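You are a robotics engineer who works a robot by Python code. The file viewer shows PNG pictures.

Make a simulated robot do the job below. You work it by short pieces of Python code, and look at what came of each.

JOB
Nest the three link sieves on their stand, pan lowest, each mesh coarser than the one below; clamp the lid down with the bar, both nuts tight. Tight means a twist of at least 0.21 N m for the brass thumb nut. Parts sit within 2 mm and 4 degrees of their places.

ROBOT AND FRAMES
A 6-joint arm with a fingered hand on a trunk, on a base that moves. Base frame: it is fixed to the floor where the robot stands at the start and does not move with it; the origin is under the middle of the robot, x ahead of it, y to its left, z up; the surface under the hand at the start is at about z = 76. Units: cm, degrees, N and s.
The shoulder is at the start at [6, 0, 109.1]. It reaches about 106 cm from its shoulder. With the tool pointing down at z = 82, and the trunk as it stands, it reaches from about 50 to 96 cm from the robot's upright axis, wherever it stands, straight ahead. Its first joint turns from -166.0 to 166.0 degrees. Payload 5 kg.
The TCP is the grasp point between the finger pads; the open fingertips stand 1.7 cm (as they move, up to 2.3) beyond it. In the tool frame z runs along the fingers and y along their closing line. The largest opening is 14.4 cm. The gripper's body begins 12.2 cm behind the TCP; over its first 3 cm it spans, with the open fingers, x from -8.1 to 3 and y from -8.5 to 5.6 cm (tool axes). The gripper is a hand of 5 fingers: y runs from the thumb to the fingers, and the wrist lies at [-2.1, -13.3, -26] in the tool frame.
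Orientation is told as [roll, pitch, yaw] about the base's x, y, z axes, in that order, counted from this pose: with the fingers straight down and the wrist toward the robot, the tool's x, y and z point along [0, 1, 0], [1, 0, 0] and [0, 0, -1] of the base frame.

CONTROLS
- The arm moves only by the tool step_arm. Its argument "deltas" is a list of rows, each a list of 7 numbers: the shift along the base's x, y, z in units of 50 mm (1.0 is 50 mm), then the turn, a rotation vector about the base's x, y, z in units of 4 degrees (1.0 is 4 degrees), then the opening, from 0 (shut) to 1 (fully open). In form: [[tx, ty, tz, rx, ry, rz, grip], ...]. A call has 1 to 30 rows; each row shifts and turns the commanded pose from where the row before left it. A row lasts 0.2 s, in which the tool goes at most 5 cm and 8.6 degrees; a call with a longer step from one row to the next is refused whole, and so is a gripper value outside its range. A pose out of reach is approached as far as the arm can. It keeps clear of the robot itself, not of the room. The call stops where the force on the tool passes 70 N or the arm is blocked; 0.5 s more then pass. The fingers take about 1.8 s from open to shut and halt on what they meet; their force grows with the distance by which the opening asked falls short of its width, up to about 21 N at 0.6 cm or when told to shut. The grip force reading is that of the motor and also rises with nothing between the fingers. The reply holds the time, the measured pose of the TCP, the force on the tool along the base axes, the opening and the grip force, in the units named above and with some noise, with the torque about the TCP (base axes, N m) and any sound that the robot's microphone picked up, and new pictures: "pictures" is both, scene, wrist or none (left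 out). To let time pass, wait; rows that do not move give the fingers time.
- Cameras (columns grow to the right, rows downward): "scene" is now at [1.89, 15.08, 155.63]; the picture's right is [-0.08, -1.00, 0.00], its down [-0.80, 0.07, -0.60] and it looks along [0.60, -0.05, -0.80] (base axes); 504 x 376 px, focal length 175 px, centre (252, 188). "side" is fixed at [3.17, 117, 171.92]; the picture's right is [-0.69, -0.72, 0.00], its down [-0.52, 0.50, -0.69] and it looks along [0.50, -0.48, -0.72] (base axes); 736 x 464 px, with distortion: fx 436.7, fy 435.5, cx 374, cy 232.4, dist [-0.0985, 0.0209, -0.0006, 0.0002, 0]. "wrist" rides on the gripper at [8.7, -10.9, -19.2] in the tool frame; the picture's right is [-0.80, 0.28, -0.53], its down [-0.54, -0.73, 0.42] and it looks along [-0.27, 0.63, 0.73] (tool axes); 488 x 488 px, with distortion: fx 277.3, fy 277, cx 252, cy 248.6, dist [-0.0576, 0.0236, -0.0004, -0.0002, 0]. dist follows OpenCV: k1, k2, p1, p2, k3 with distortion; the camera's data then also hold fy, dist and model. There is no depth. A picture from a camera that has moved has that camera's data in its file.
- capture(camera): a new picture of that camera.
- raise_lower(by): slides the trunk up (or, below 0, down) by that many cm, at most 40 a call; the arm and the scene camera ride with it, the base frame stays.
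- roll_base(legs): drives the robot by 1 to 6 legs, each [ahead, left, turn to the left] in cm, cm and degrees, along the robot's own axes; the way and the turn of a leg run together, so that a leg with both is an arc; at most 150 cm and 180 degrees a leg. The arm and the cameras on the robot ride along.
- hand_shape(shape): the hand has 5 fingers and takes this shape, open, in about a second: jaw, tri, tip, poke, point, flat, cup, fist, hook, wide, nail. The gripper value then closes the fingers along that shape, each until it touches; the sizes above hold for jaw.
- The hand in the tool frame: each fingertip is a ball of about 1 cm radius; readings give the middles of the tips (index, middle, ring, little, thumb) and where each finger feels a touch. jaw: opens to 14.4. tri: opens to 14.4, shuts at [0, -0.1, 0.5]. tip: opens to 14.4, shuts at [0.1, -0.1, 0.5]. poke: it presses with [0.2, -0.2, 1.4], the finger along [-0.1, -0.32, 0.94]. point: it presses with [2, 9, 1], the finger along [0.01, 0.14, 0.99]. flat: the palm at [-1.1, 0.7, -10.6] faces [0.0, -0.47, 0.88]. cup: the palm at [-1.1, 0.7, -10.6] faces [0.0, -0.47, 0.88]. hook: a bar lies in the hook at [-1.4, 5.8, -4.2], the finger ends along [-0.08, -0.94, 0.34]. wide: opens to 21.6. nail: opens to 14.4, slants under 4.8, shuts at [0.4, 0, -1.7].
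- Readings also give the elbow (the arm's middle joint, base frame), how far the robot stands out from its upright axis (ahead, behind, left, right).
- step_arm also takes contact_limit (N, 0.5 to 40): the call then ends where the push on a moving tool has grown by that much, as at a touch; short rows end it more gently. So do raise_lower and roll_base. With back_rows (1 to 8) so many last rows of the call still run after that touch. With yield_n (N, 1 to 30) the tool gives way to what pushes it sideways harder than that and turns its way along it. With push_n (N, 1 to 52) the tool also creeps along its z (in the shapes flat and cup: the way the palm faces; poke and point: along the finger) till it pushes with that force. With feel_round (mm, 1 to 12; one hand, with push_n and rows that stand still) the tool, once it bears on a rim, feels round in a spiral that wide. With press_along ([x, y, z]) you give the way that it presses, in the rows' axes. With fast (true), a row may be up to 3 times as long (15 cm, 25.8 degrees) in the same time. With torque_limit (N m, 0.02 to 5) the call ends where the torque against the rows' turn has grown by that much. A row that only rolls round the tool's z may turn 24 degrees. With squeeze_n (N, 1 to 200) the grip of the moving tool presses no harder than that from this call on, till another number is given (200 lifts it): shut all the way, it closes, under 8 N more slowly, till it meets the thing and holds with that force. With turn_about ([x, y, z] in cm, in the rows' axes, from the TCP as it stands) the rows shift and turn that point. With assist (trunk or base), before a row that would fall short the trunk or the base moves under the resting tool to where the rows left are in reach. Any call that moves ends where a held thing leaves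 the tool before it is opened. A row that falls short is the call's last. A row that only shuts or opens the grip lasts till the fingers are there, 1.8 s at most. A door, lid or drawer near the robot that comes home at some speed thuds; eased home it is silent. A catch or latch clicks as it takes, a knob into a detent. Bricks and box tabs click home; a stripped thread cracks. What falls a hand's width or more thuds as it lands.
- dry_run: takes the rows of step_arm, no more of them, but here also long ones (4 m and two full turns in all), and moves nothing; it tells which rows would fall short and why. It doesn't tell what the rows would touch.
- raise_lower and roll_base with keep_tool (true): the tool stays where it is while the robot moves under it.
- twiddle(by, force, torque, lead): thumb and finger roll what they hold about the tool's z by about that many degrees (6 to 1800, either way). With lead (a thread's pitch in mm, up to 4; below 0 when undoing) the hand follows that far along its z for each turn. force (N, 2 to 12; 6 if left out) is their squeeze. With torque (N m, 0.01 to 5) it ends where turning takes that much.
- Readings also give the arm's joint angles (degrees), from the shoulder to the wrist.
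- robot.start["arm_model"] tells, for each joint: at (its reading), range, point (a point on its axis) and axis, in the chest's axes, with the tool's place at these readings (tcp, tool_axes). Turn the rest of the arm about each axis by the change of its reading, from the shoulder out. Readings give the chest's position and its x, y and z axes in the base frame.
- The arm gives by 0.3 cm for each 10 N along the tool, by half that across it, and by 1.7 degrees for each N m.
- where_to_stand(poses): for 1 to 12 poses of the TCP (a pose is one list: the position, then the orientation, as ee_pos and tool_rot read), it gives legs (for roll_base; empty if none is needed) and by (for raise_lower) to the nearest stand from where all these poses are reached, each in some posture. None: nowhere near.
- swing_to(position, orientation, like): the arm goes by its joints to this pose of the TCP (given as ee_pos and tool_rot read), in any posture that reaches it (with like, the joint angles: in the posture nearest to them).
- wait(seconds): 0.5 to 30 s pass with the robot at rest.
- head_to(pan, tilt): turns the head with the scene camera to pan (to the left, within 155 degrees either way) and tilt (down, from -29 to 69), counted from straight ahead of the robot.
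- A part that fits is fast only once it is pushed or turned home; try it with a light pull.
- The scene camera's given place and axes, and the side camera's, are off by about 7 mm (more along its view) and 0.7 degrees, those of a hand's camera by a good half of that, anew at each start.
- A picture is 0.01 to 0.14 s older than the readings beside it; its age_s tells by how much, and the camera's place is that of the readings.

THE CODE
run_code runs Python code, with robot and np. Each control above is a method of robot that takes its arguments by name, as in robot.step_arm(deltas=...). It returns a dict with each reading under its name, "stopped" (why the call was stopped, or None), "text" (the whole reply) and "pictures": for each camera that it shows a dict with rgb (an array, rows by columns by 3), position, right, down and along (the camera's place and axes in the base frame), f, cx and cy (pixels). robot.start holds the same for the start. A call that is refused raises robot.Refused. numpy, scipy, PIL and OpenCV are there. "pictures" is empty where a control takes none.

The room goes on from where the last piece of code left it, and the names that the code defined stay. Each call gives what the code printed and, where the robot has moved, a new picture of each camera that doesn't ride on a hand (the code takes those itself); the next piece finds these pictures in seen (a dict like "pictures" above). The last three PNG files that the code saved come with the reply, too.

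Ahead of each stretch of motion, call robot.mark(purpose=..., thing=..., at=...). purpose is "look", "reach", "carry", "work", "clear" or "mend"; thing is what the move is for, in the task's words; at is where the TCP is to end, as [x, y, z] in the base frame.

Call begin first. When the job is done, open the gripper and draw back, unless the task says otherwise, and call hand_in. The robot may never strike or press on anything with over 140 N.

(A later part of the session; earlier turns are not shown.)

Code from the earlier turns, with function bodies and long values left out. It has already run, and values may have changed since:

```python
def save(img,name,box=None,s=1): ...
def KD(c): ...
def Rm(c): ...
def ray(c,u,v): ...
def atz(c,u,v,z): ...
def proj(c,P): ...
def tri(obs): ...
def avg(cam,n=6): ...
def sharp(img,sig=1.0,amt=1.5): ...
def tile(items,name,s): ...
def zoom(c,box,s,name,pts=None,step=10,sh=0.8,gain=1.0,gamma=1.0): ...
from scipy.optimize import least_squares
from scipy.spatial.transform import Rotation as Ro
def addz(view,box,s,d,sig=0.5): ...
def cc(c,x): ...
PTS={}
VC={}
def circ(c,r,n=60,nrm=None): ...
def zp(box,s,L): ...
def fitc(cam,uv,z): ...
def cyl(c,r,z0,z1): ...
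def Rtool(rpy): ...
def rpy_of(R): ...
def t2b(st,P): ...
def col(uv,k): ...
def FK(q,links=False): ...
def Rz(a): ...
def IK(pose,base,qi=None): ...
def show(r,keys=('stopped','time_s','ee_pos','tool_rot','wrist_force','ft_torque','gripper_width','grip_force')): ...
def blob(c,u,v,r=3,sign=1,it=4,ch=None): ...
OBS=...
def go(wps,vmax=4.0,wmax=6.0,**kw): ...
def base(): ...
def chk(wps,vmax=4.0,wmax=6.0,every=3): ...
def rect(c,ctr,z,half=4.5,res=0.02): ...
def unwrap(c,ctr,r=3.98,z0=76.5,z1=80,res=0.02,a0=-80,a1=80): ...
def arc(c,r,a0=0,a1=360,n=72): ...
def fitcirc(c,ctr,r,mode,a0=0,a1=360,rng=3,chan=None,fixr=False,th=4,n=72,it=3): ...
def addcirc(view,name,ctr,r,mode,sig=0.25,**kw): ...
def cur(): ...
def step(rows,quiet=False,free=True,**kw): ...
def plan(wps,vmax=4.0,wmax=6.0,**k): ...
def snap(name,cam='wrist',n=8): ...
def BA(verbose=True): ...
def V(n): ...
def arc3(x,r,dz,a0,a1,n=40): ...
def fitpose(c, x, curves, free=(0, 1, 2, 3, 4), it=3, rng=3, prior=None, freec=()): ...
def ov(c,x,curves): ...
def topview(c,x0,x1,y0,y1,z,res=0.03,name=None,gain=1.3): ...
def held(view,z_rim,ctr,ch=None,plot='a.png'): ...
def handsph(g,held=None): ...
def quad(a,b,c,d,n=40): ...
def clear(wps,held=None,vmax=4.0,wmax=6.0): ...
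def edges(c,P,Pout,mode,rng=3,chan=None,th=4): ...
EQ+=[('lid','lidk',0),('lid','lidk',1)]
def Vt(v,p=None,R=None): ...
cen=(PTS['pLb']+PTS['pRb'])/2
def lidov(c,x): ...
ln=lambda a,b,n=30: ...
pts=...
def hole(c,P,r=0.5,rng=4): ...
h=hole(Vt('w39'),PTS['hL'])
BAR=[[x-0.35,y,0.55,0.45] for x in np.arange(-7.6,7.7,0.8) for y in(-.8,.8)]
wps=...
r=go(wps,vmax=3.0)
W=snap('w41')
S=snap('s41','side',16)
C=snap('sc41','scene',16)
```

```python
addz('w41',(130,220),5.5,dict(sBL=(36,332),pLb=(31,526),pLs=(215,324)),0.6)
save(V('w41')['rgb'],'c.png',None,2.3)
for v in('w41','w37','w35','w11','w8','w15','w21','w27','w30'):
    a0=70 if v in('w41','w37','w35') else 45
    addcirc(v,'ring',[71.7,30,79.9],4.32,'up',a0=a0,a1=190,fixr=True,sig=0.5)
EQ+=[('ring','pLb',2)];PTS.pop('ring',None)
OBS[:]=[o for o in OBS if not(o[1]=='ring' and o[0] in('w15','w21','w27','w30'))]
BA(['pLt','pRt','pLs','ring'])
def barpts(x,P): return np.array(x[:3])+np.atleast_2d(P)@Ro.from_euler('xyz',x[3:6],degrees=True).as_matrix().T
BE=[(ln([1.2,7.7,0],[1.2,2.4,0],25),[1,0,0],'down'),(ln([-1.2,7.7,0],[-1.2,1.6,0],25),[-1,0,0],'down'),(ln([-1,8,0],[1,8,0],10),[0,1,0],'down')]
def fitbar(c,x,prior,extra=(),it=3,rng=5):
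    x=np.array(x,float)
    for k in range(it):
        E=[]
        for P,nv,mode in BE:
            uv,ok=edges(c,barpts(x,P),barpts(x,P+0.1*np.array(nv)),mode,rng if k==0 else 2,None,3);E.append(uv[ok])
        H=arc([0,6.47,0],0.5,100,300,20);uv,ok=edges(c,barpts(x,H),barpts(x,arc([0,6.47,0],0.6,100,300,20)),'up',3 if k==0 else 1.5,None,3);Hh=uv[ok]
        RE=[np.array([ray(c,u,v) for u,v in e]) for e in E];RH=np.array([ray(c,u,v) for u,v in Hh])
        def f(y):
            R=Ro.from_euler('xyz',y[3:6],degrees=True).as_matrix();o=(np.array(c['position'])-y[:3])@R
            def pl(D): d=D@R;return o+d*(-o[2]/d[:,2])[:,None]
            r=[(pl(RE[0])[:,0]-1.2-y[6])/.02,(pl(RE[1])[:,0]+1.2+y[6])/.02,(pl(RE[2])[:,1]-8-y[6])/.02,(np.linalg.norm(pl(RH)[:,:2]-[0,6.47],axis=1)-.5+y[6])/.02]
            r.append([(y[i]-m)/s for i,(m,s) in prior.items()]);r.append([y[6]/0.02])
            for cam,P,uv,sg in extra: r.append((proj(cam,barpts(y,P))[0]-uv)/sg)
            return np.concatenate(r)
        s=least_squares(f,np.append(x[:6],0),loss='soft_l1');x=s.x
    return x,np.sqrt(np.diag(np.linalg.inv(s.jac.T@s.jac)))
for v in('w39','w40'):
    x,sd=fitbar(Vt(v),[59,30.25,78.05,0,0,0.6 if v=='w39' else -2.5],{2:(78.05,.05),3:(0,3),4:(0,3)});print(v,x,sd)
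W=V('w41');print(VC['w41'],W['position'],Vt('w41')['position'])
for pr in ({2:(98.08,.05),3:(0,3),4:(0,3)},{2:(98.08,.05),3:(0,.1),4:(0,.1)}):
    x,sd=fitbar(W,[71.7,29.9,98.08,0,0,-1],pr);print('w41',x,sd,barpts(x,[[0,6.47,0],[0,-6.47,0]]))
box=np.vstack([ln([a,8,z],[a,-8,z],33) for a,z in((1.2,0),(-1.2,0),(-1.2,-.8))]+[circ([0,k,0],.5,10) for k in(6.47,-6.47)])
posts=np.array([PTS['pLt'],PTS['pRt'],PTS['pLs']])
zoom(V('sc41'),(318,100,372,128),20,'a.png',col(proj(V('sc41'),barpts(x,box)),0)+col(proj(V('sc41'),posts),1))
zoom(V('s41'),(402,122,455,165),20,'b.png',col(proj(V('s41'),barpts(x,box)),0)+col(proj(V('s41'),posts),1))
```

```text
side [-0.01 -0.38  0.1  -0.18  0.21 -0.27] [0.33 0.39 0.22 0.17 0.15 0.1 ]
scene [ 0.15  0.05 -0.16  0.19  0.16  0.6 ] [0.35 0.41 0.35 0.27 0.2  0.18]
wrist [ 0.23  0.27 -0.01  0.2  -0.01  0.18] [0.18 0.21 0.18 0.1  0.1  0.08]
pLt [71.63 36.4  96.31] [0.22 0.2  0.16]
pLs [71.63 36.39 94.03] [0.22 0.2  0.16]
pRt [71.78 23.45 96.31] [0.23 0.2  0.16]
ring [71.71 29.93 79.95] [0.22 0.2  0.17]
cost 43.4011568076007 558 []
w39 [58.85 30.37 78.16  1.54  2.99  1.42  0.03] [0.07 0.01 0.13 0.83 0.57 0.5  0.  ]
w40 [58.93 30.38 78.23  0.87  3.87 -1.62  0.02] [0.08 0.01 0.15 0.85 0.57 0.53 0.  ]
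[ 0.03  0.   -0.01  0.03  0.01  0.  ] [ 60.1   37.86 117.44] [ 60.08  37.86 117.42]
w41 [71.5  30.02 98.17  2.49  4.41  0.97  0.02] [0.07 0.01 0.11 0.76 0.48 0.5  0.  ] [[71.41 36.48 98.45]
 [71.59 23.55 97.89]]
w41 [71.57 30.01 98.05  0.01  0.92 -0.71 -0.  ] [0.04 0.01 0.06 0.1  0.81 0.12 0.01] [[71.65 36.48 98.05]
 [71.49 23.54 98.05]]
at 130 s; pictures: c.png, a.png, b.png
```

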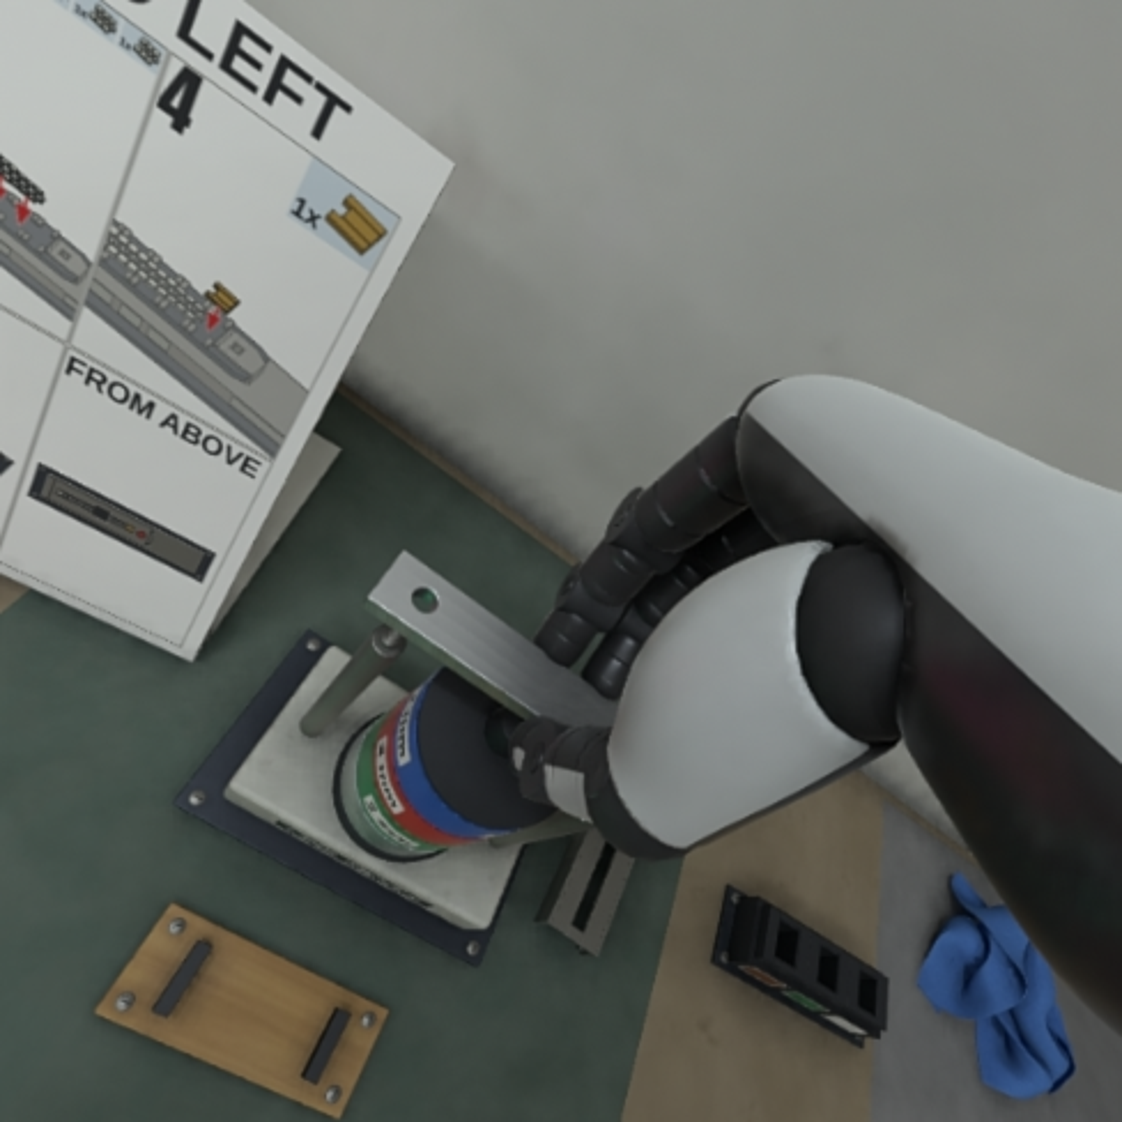

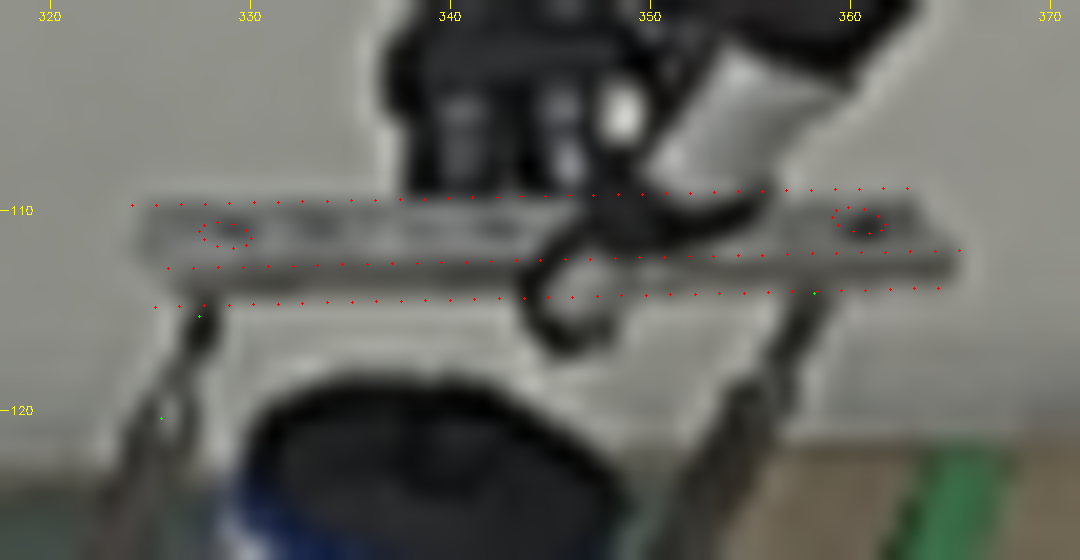

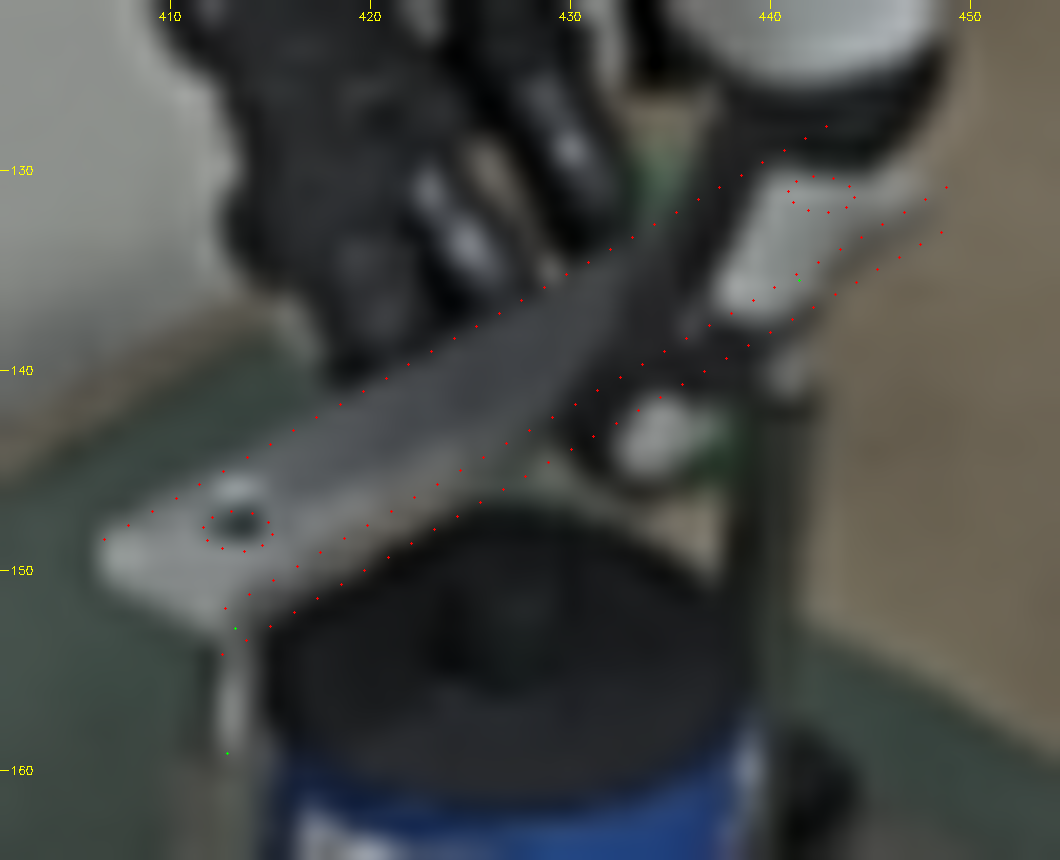

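```python
x,sd=fitbar(W,[71.7,29.9,98.08,0,0,-1],{2:(98.08,.05),3:(1.0,.1),4:(0,1)});print(x,barpts(x,[[0,6.47,-.8],[0,-6.47,-.8]]))
robot.mark(purpose='carry',thing='bar',at=[71.74,30.1,95.0])
r=go([([71.74,30.1,97.6],[-0.8,0,4.0]),[71.74,30.1,96.3]],vmax=0.25,contact_limit=3)
W=snap('w42');S=snap('s42','side',12);C=snap('sc42','scene',12)
zoom(W,(145,225,255,335),9,'a.png',gamma=0.8)
zoom(S,(400,115,460,175),14,'b.png')
zoom(C,(315,95,375,135),16,'c.png')
```

```text
[71.44 30.01 98.29  1.03  4.34  0.04  0.02] [[71.38 36.49 97.61]
 [71.37 23.55 97.38]]
{'stopped': None, 'time_s': 132.1, 'ee_pos': [71.72, 30.14, 96.33], 'tool_rot': [-0.6, 0.3, 4.1], 'wrist_force': [-0.4, 2.4, -0.4], 'ft_torque': [-0.02, 0.0, -0.01], 'gripper_width': 2.06, 'grip_force': 12.5}
  dev [-0.02  0.04  0.03] [0.18 0.31 0.1 ] est [71.74 30.11 96.31] [-0.76  0.06  4.02] {'touch': [[0.89, 1.17, 0.48], [-1.53, 1.09, 0.49], [-3.87, 0.92, 0.34], None, [-0.09, -1.15, 0.34]]}
at 132 s; pictures: scene, side, a.png, b.png, c.png
```

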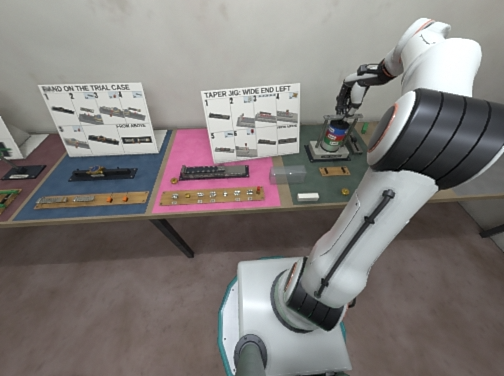

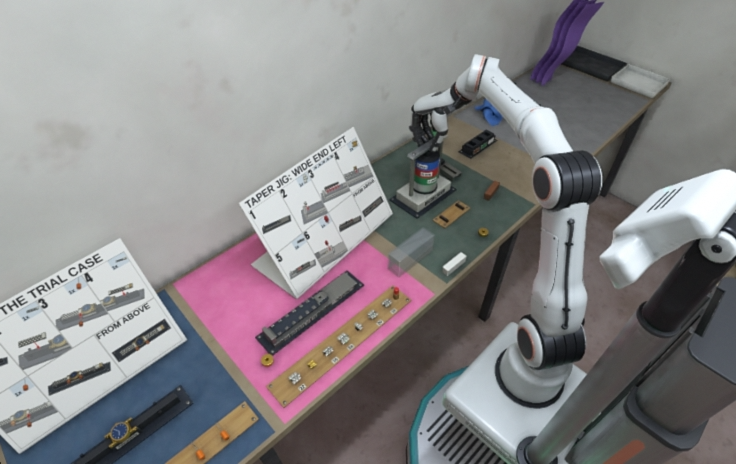

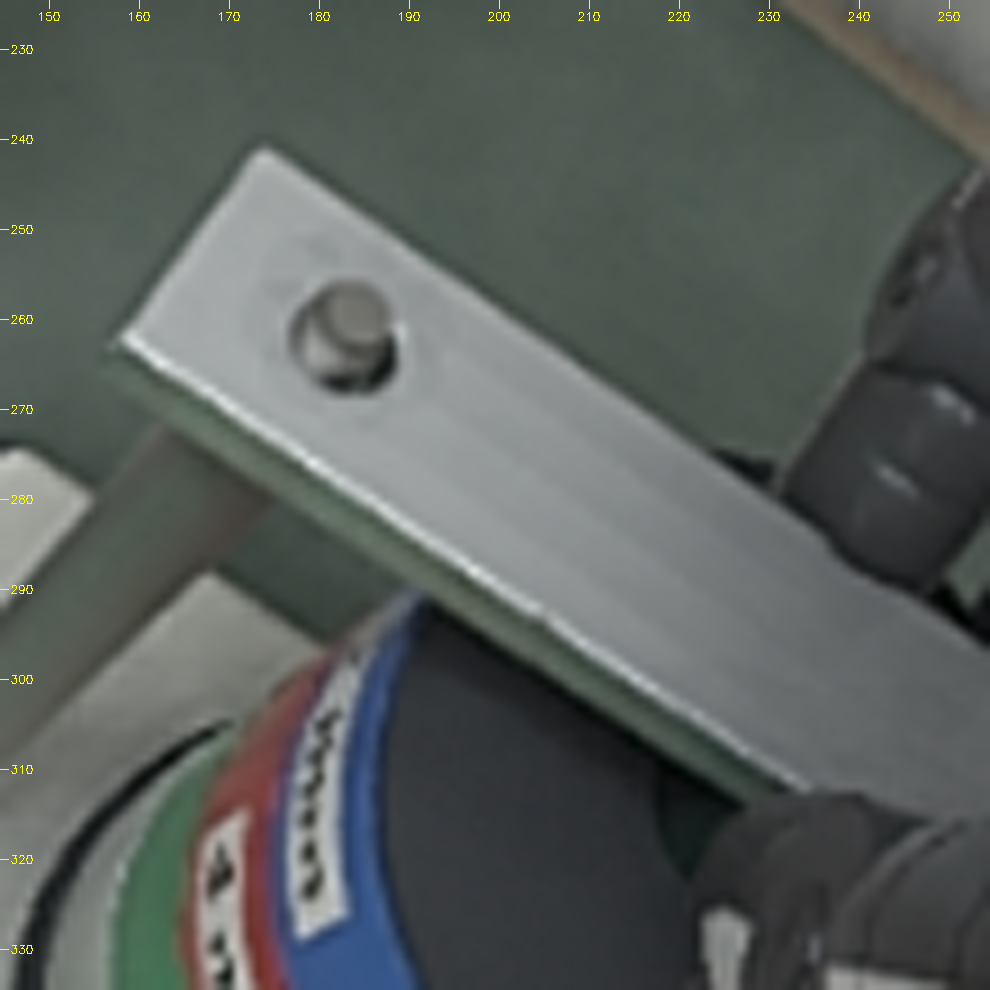

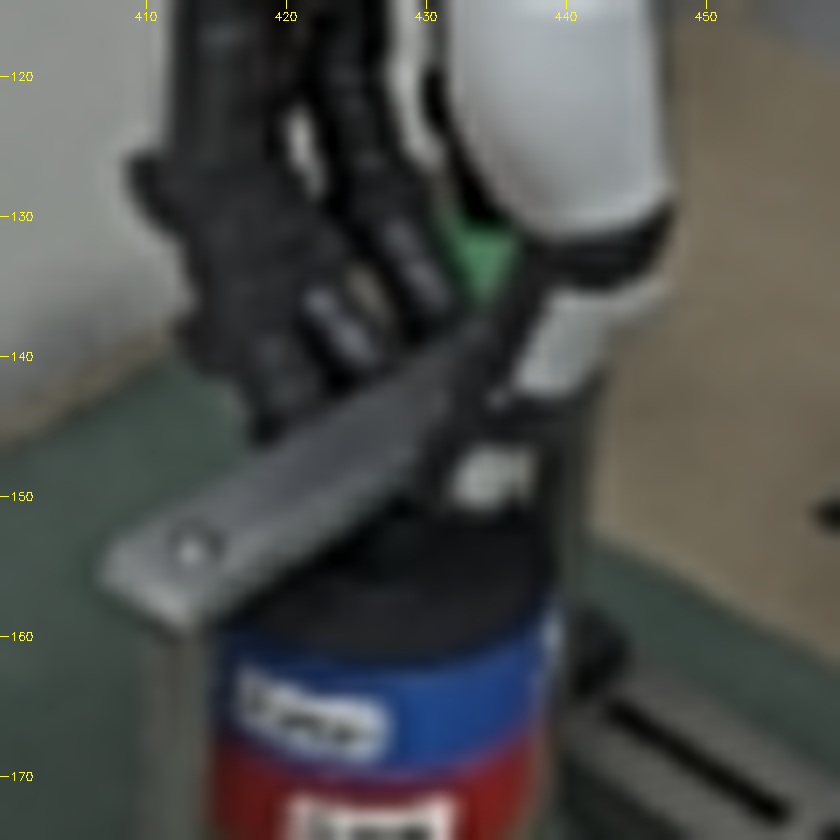

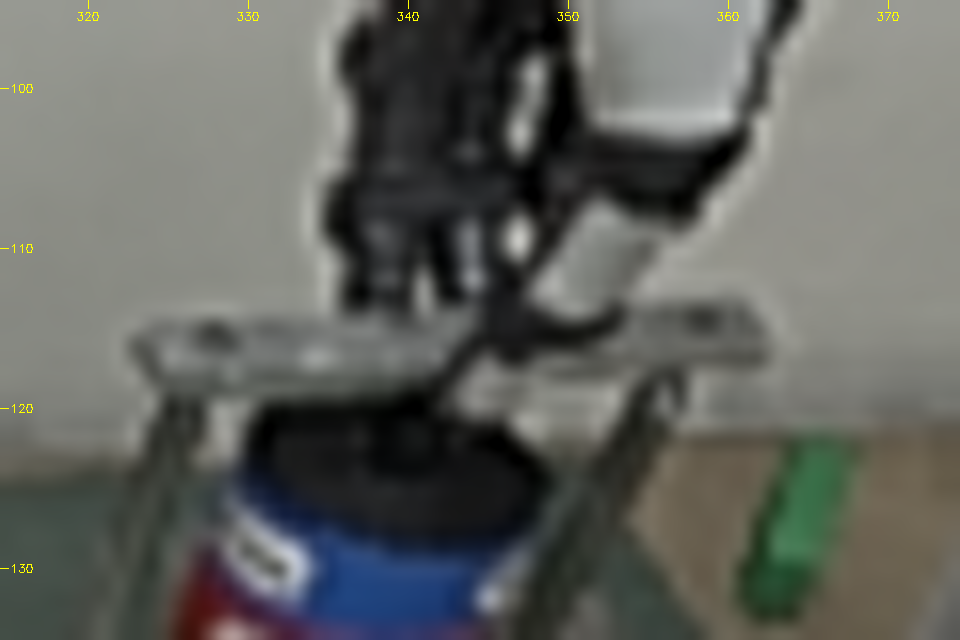

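```python
r=go([([71.76,30.18,95.9],[-0.3,0,4.0]),([71.76,30.18,94.6],[0,0,4.0])],vmax=0.25,contact_limit=5)
W=snap('w43');S=snap('s43','side',12);C=snap('sc43','scene',12)
zoom(W,(145,225,255,335),9,'a.png',gamma=0.8)
zoom(S,(400,120,460,180),14,'b.png')
zoom(C,(315,98,375,138),16,'c.png')
```

```text
{'stopped': "stopped in row 7: the force on the tool changed by as much as was asked; the commanded pose now lies on the row's line, as far along as the tool got", 'time_s': 134.1, 'ee_pos': [71.72, 30.24, 95.53], 'tool_rot': [-0.2, -0.1, 4.1], 'wrist_force': [-0.2, 0.6, 1.3], 'ft_torque': [0.0, -0.01, 0.01], 'gripper_width': 2.06, 'grip_force': 12.0}
  dev [-0.04  0.06  0.93] [-0.19 -0.11  0.1 ] est [71.72 30.24 95.53] [-0.2 -0.1  4.1] {'touch': [[0.95, 1.28, 0.52], [-1.59, 1.13, 0.41], [-3.9, 1.14, 0.32], None, [-0.11, -1.2, 0.45]]}
at 134 s; pictures: scene, side, a.png, b.png, c.png
```

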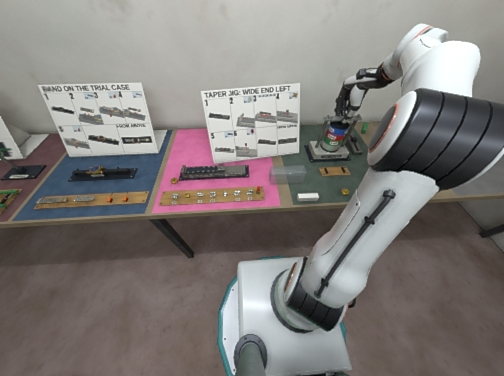

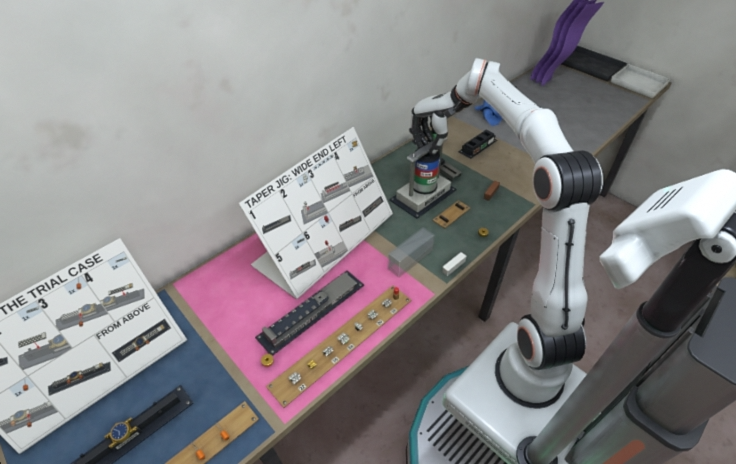

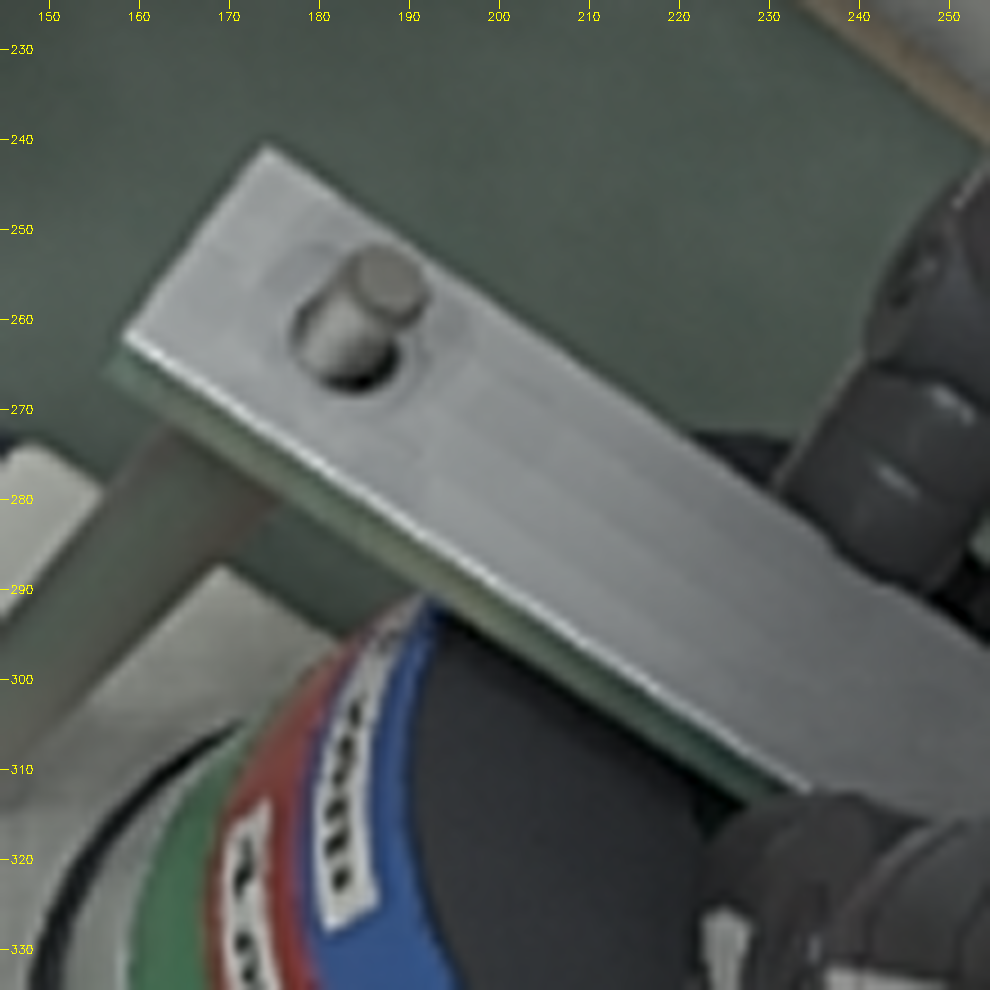

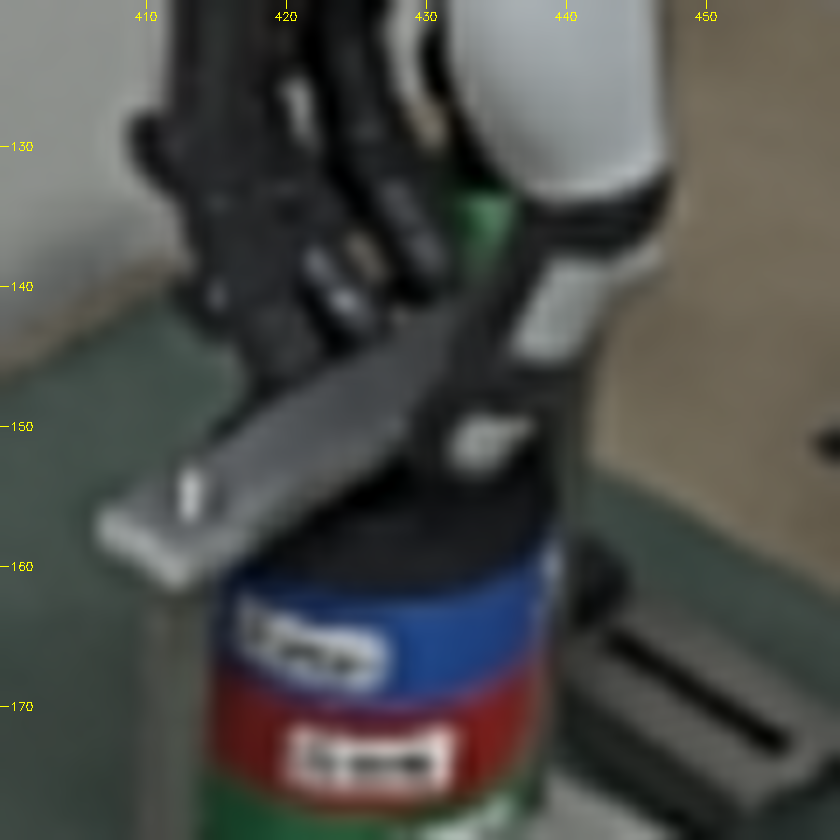

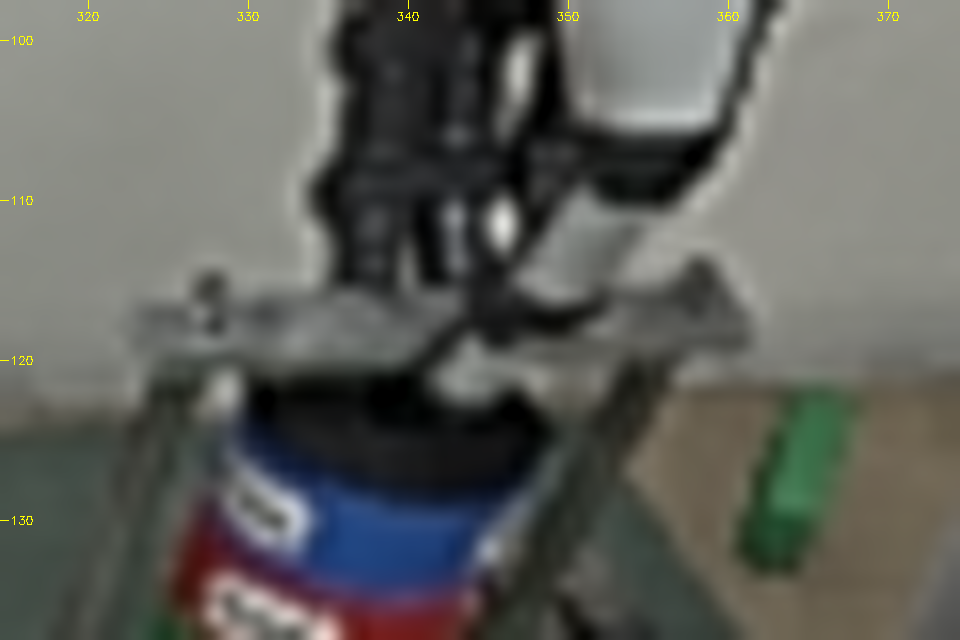

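```python
W=V('w43');Wt=Vt('w43')
print(VC.get('w43'),W['position'],Wt['position'])
print('stud top',atz(W,*zp((145,225),9,[(389,284)])[0],96.31),atz(Wt,*zp((145,225),9,[(389,284)])[0],96.31),PTS['pLt'])
hc=zp((145,225),9,[(345,342)])[0]
for z in(94.85,95.1,95.35):print('hole',atz(W,*hc,z),atz(Wt,*hc,z))
for z in(94.85,95.35):
    x=[cen[0]-.06,29.95,z,0,0,0.65]
    zoom(V('s43'),(402,128,455,170),20,'a.png' if z<95 else 'b.png',col(proj(V('s43'),barpts(x,box)),0)+col(proj(V('s43'),posts),1),gamma=0.6)
zoom(W,(195,290,265,360),14,'c.png',col(proj(W,cyl([71.7,29.95],1.1,92.4,94.1)),0),gamma=0.45)
```

```text
None [ 60.22  37.89 114.63] [ 60.08  37.85 114.67]
stud top [71.8  36.55 96.31] [71.63 36.51 96.31] [71.63 36.4  96.31]
hole [71.95 36.48 94.85] [71.78 36.43 94.85]
hole [71.81 36.49 95.1 ] [71.63 36.45 95.1 ]
hole [71.66 36.51 95.35] [71.49 36.47 95.35]
at 134 s; pictures: a.png, b.png, c.png
```

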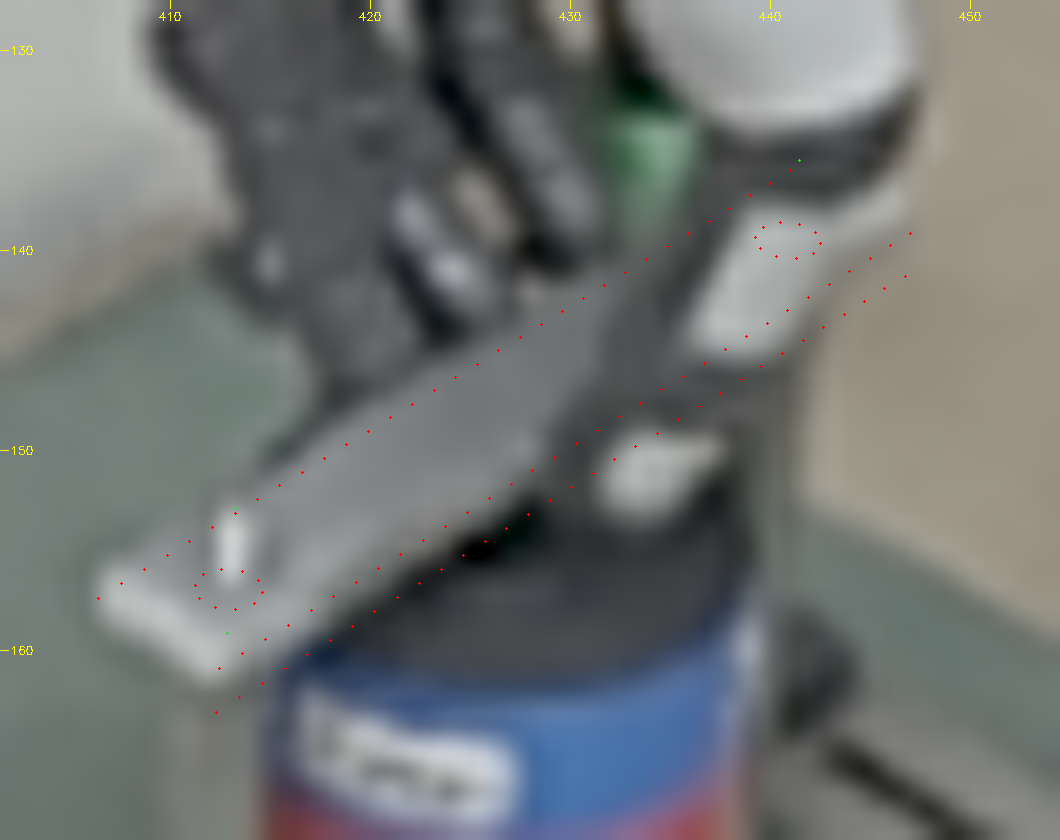

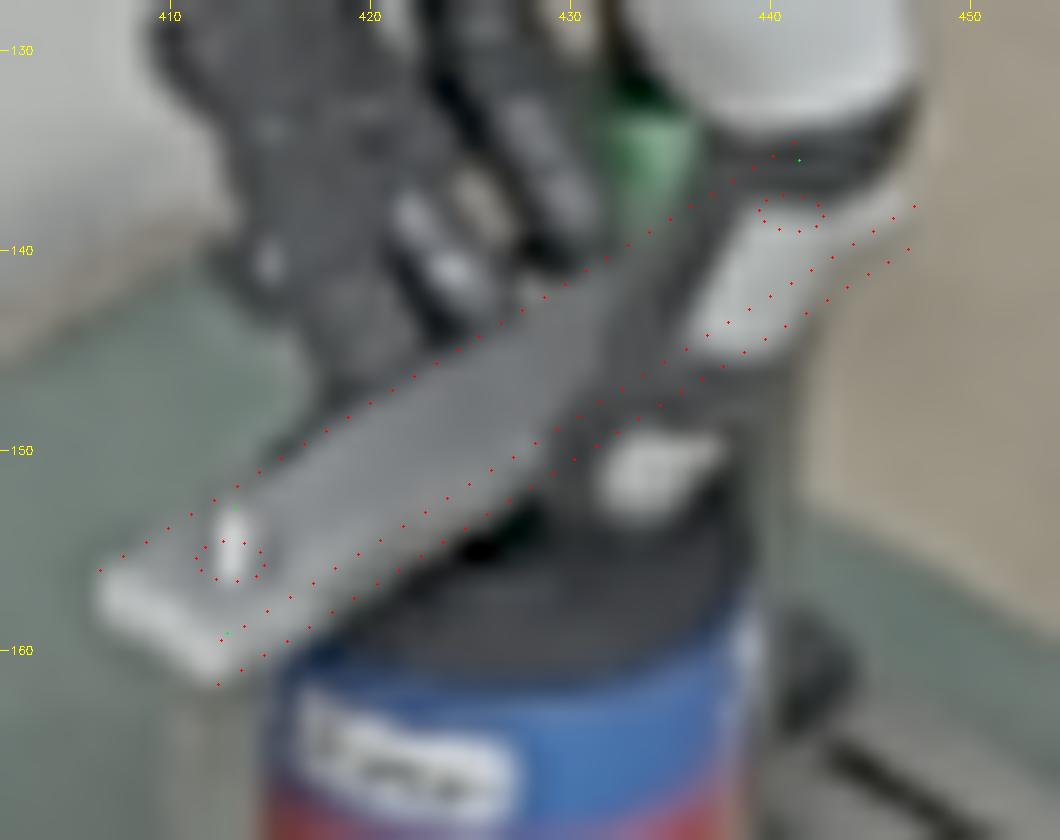

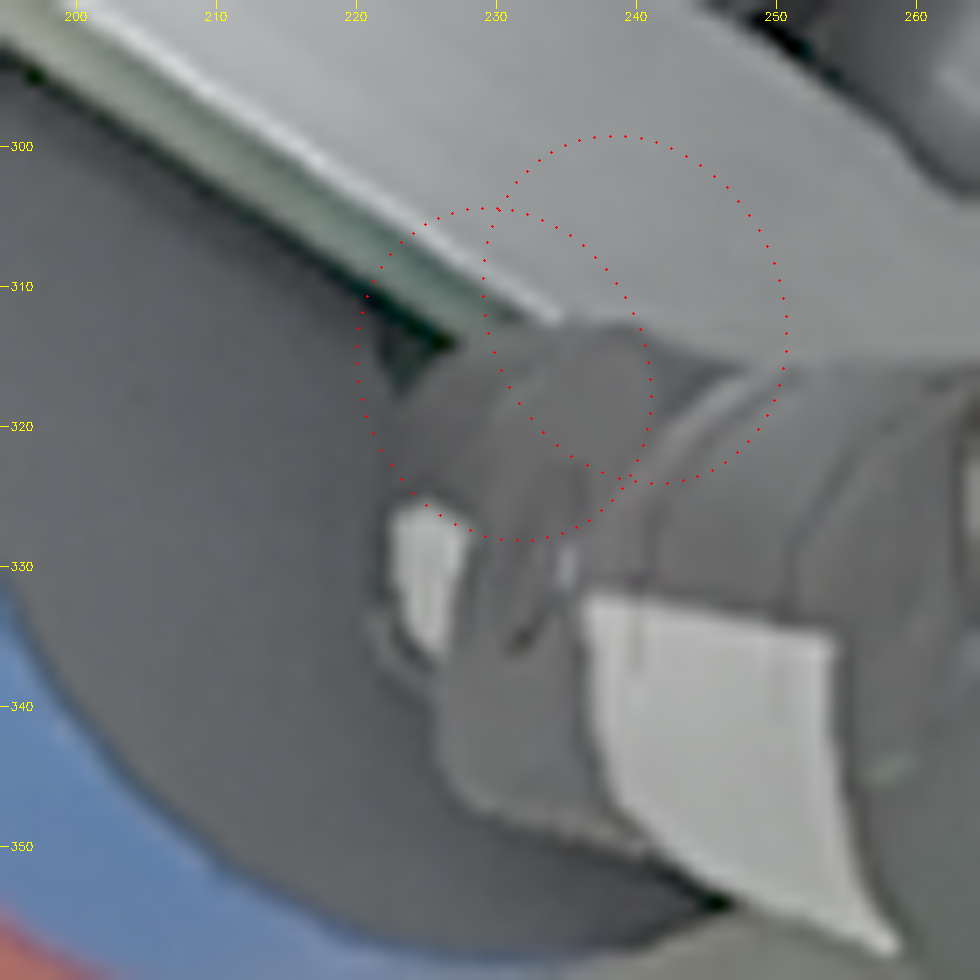

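```python
robot.mark(purpose='clear',thing='bar',at=[70.5,30.3,100.5])
r=step([[0,0,0,0,0,0,0.2],[0,0,0,0,0,0,0.28],[0,0,0,0,0,0,0.32],[0,0,0,0,0,0,0.32]])
W=snap('w44');S=snap('s44','side',12)
r=go([([71.7,30.25,98.2],[0,0,4],0.33),([70,30.3,100.8],[0,0,4],0.34)],vmax=2.0)
W=snap('w45');S=snap('s45','side',16);C=snap('sc45','scene',16)
zoom(V('w44'),(145,225,285,355),7,'a.png',gamma=0.8)
zoom(W,(140,230,300,390),6.5,'b.png',gamma=0.7)
save(np.hstack([zoom(S,(400,120,455,175),14,None,gamma=0.7),zoom(C,(318,98,368,153),14,None,gamma=0.7)]),'c.png')
```

```text
{'stopped': None, 'time_s': 136.3, 'ee_pos': [71.72, 30.22, 95.48], 'tool_rot': [-0.2, -0.1, 4.1], 'wrist_force': [-0.8, -0.3, 0.1], 'ft_torque': [0.01, 0.02, -0.01], 'gripper_width': 4.61, 'grip_force': 0.1}
  dev [ 0.   -0.02 -0.05] [-0.  0. -0.] est [71.72 30.23 95.5 ] [-0.2 -0.1  4.1] {'mean force': [0.12, 0.33, 0.43]}
{'stopped': None, 'time_s': 137.8, 'ee_pos': [70.04, 30.07, 100.74], 'tool_rot': [-0.1, 0.3, 3.9], 'wrist_force': [0.5, -0.5, -0.1], 'ft_torque': [0.01, -0.03, 0.0], 'gripper_width': 4.9, 'grip_force': 0.1}
  dev [ 0.04 -0.23 -0.06] [-0.12  0.29 -0.1 ] est [ 70.01  30.22 100.78] [-0.03  0.1   3.97] {}
at 138 s; pictures: scene, side, a.png, b.png, c.png
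```

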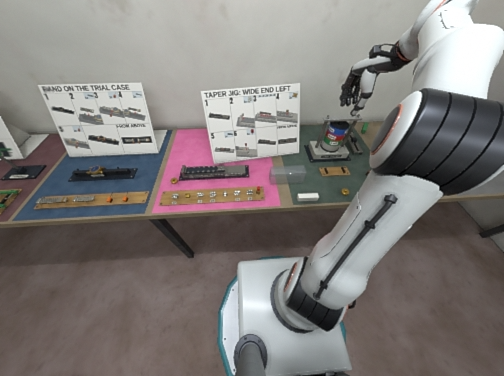

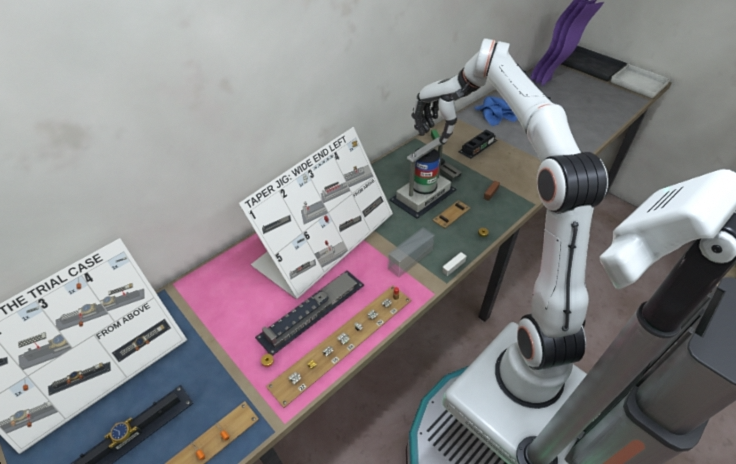

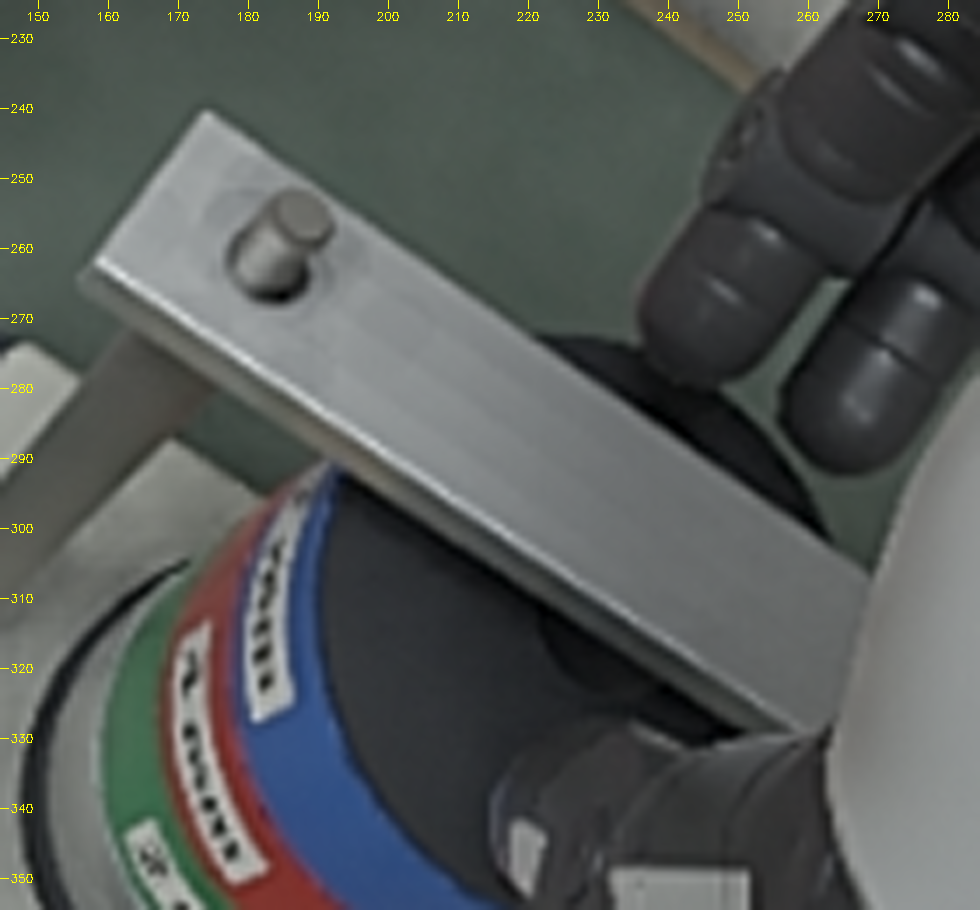

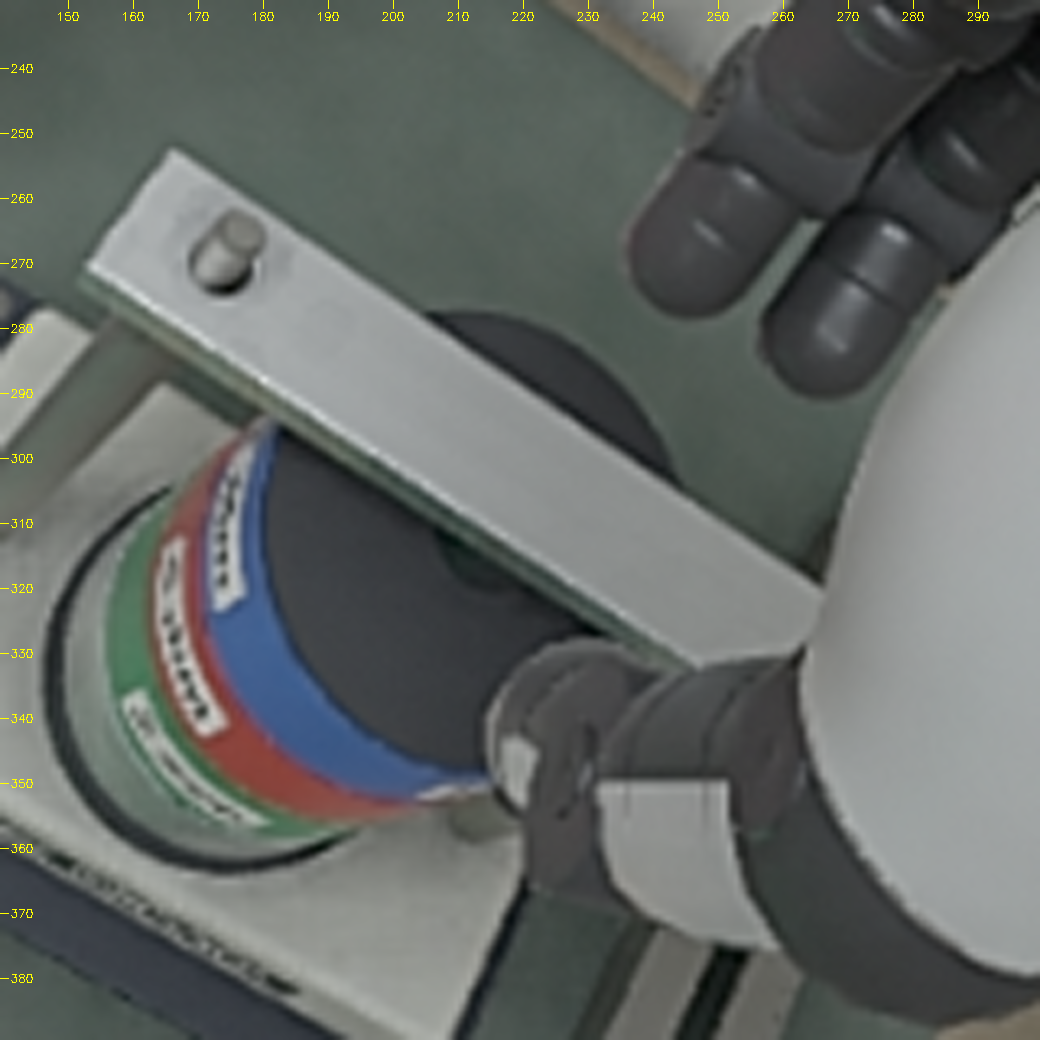

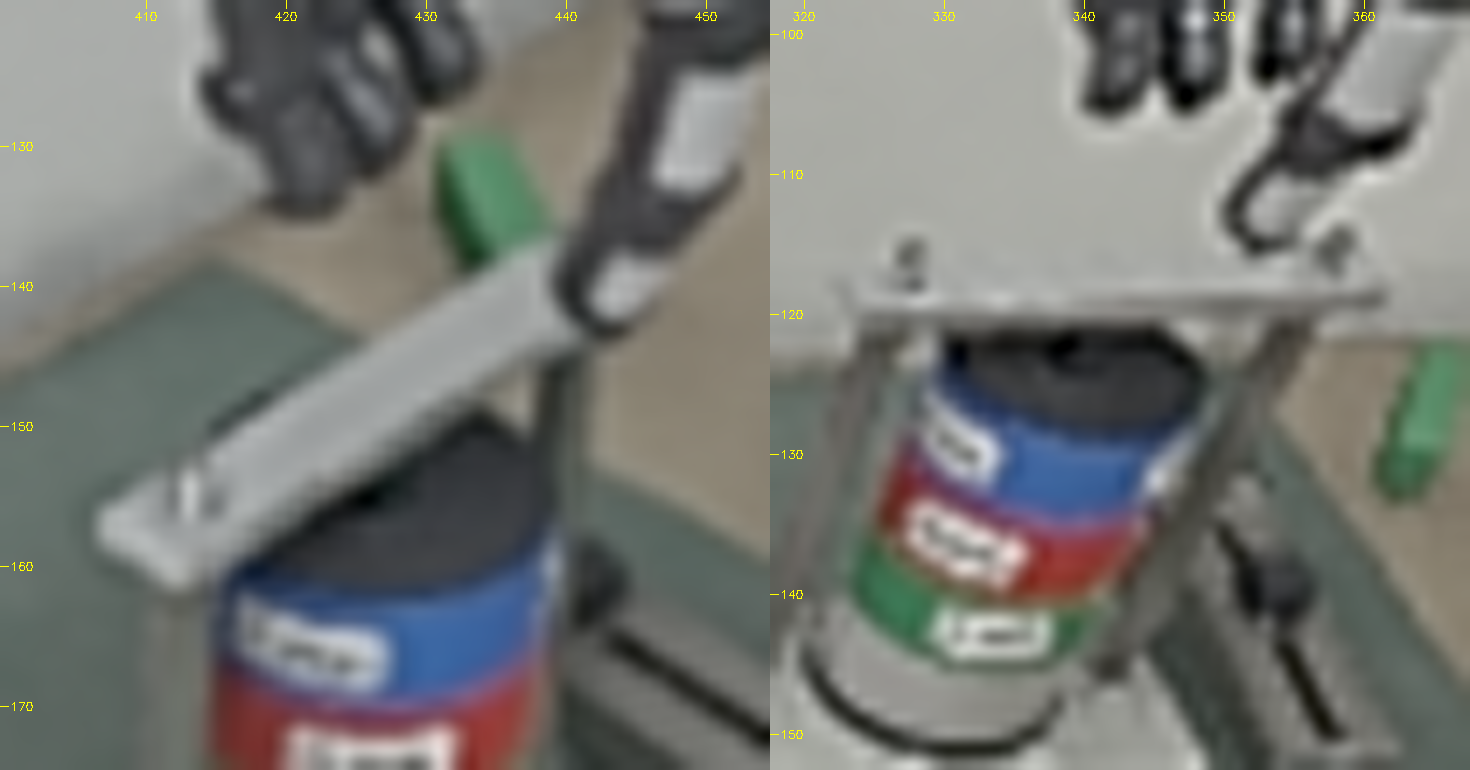

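```python
addz('w44',(145,225),7,dict(pLt=(303,217),B1=(206,109),B2=(93,260),HL=(269,260)),0.5)
addz('w45',(140,230),6.5,dict(pLt=(240,231),B1=(172,147),B2=(85,264),HL=(223,262)),0.5)
addz('s45',(400,120),14,dict(pLt=(191,467),B1=(95,514),B2=(175,560),HL=(190,508)),0.6)
for v in('w44','w45'): print(addcirc(v,'ring',[71.7,29.95,79.95],4.32,'up',a0=70,a1=190,fixr=True,sig=0.5))
save(V('w45')['rgb'],'a.png',None,2.3)
EQ+=[('B1','B2',2),('B1','HL',2)]
BA(['B1','B2','HL','pLt','pLs','pRt','nut1','nut2'])
W=V('w45');x,sd=fitbar(W,[71.7,29.95,PTS['HL'][2],0,0,0.6],{2:(PTS['HL'][2],.05),3:(0,.2),4:(0,.5)});print(x)
zoom(V('w38'),(125,425,200,488),12,'b.png',gamma=0.7)
zoom(V('w2'),(105,215,150,255),20,'c.png',col(proj(V('w2'),cyl(PTS['nut2'],1.5,76.05,77.55)),0),gamma=0.7)
```

```text
(array([71.87, 30.13, 79.95]), 4.32, 0.003, 72)
(array([71.85, 30.05, 79.95]), 4.32, 0.0, 72)
side [ 0.04 -0.34  0.09 -0.21  0.24 -0.28] [0.32 0.39 0.22 0.17 0.15 0.1 ]
scene [ 0.14  0.04 -0.17  0.17  0.16  0.62] [0.35 0.4  0.35 0.27 0.2  0.18]
wrist [ 0.26  0.25 -0.05  0.22  0.    0.19] [0.18 0.21 0.18 0.1  0.1  0.08]
pLt [71.65 36.42 96.36] [0.22 0.2  0.16]
pLs [71.64 36.41 94.08] [0.22 0.2  0.16]
pRt [71.79 23.47 96.36] [0.23 0.2  0.16]
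nut1 [46.85 30.53 77.64] [0.23 0.22 0.21]
nut2 [ 56.75 101.86  77.64] [0.24 0.21 0.21]
B1 [72.8  37.95 95.23] [0.24 0.2  0.22]
B2 [70.4  37.92 95.23] [0.23 0.2  0.22]
HL [71.67 36.36 95.23] [0.23 0.2  0.22]
cost 47.7327802671338 600 []
[71.56 29.9  95.53  0.08 -0.09  1.14  0.  ]
at 138 s; pictures: a.png, b.png, c.png
```

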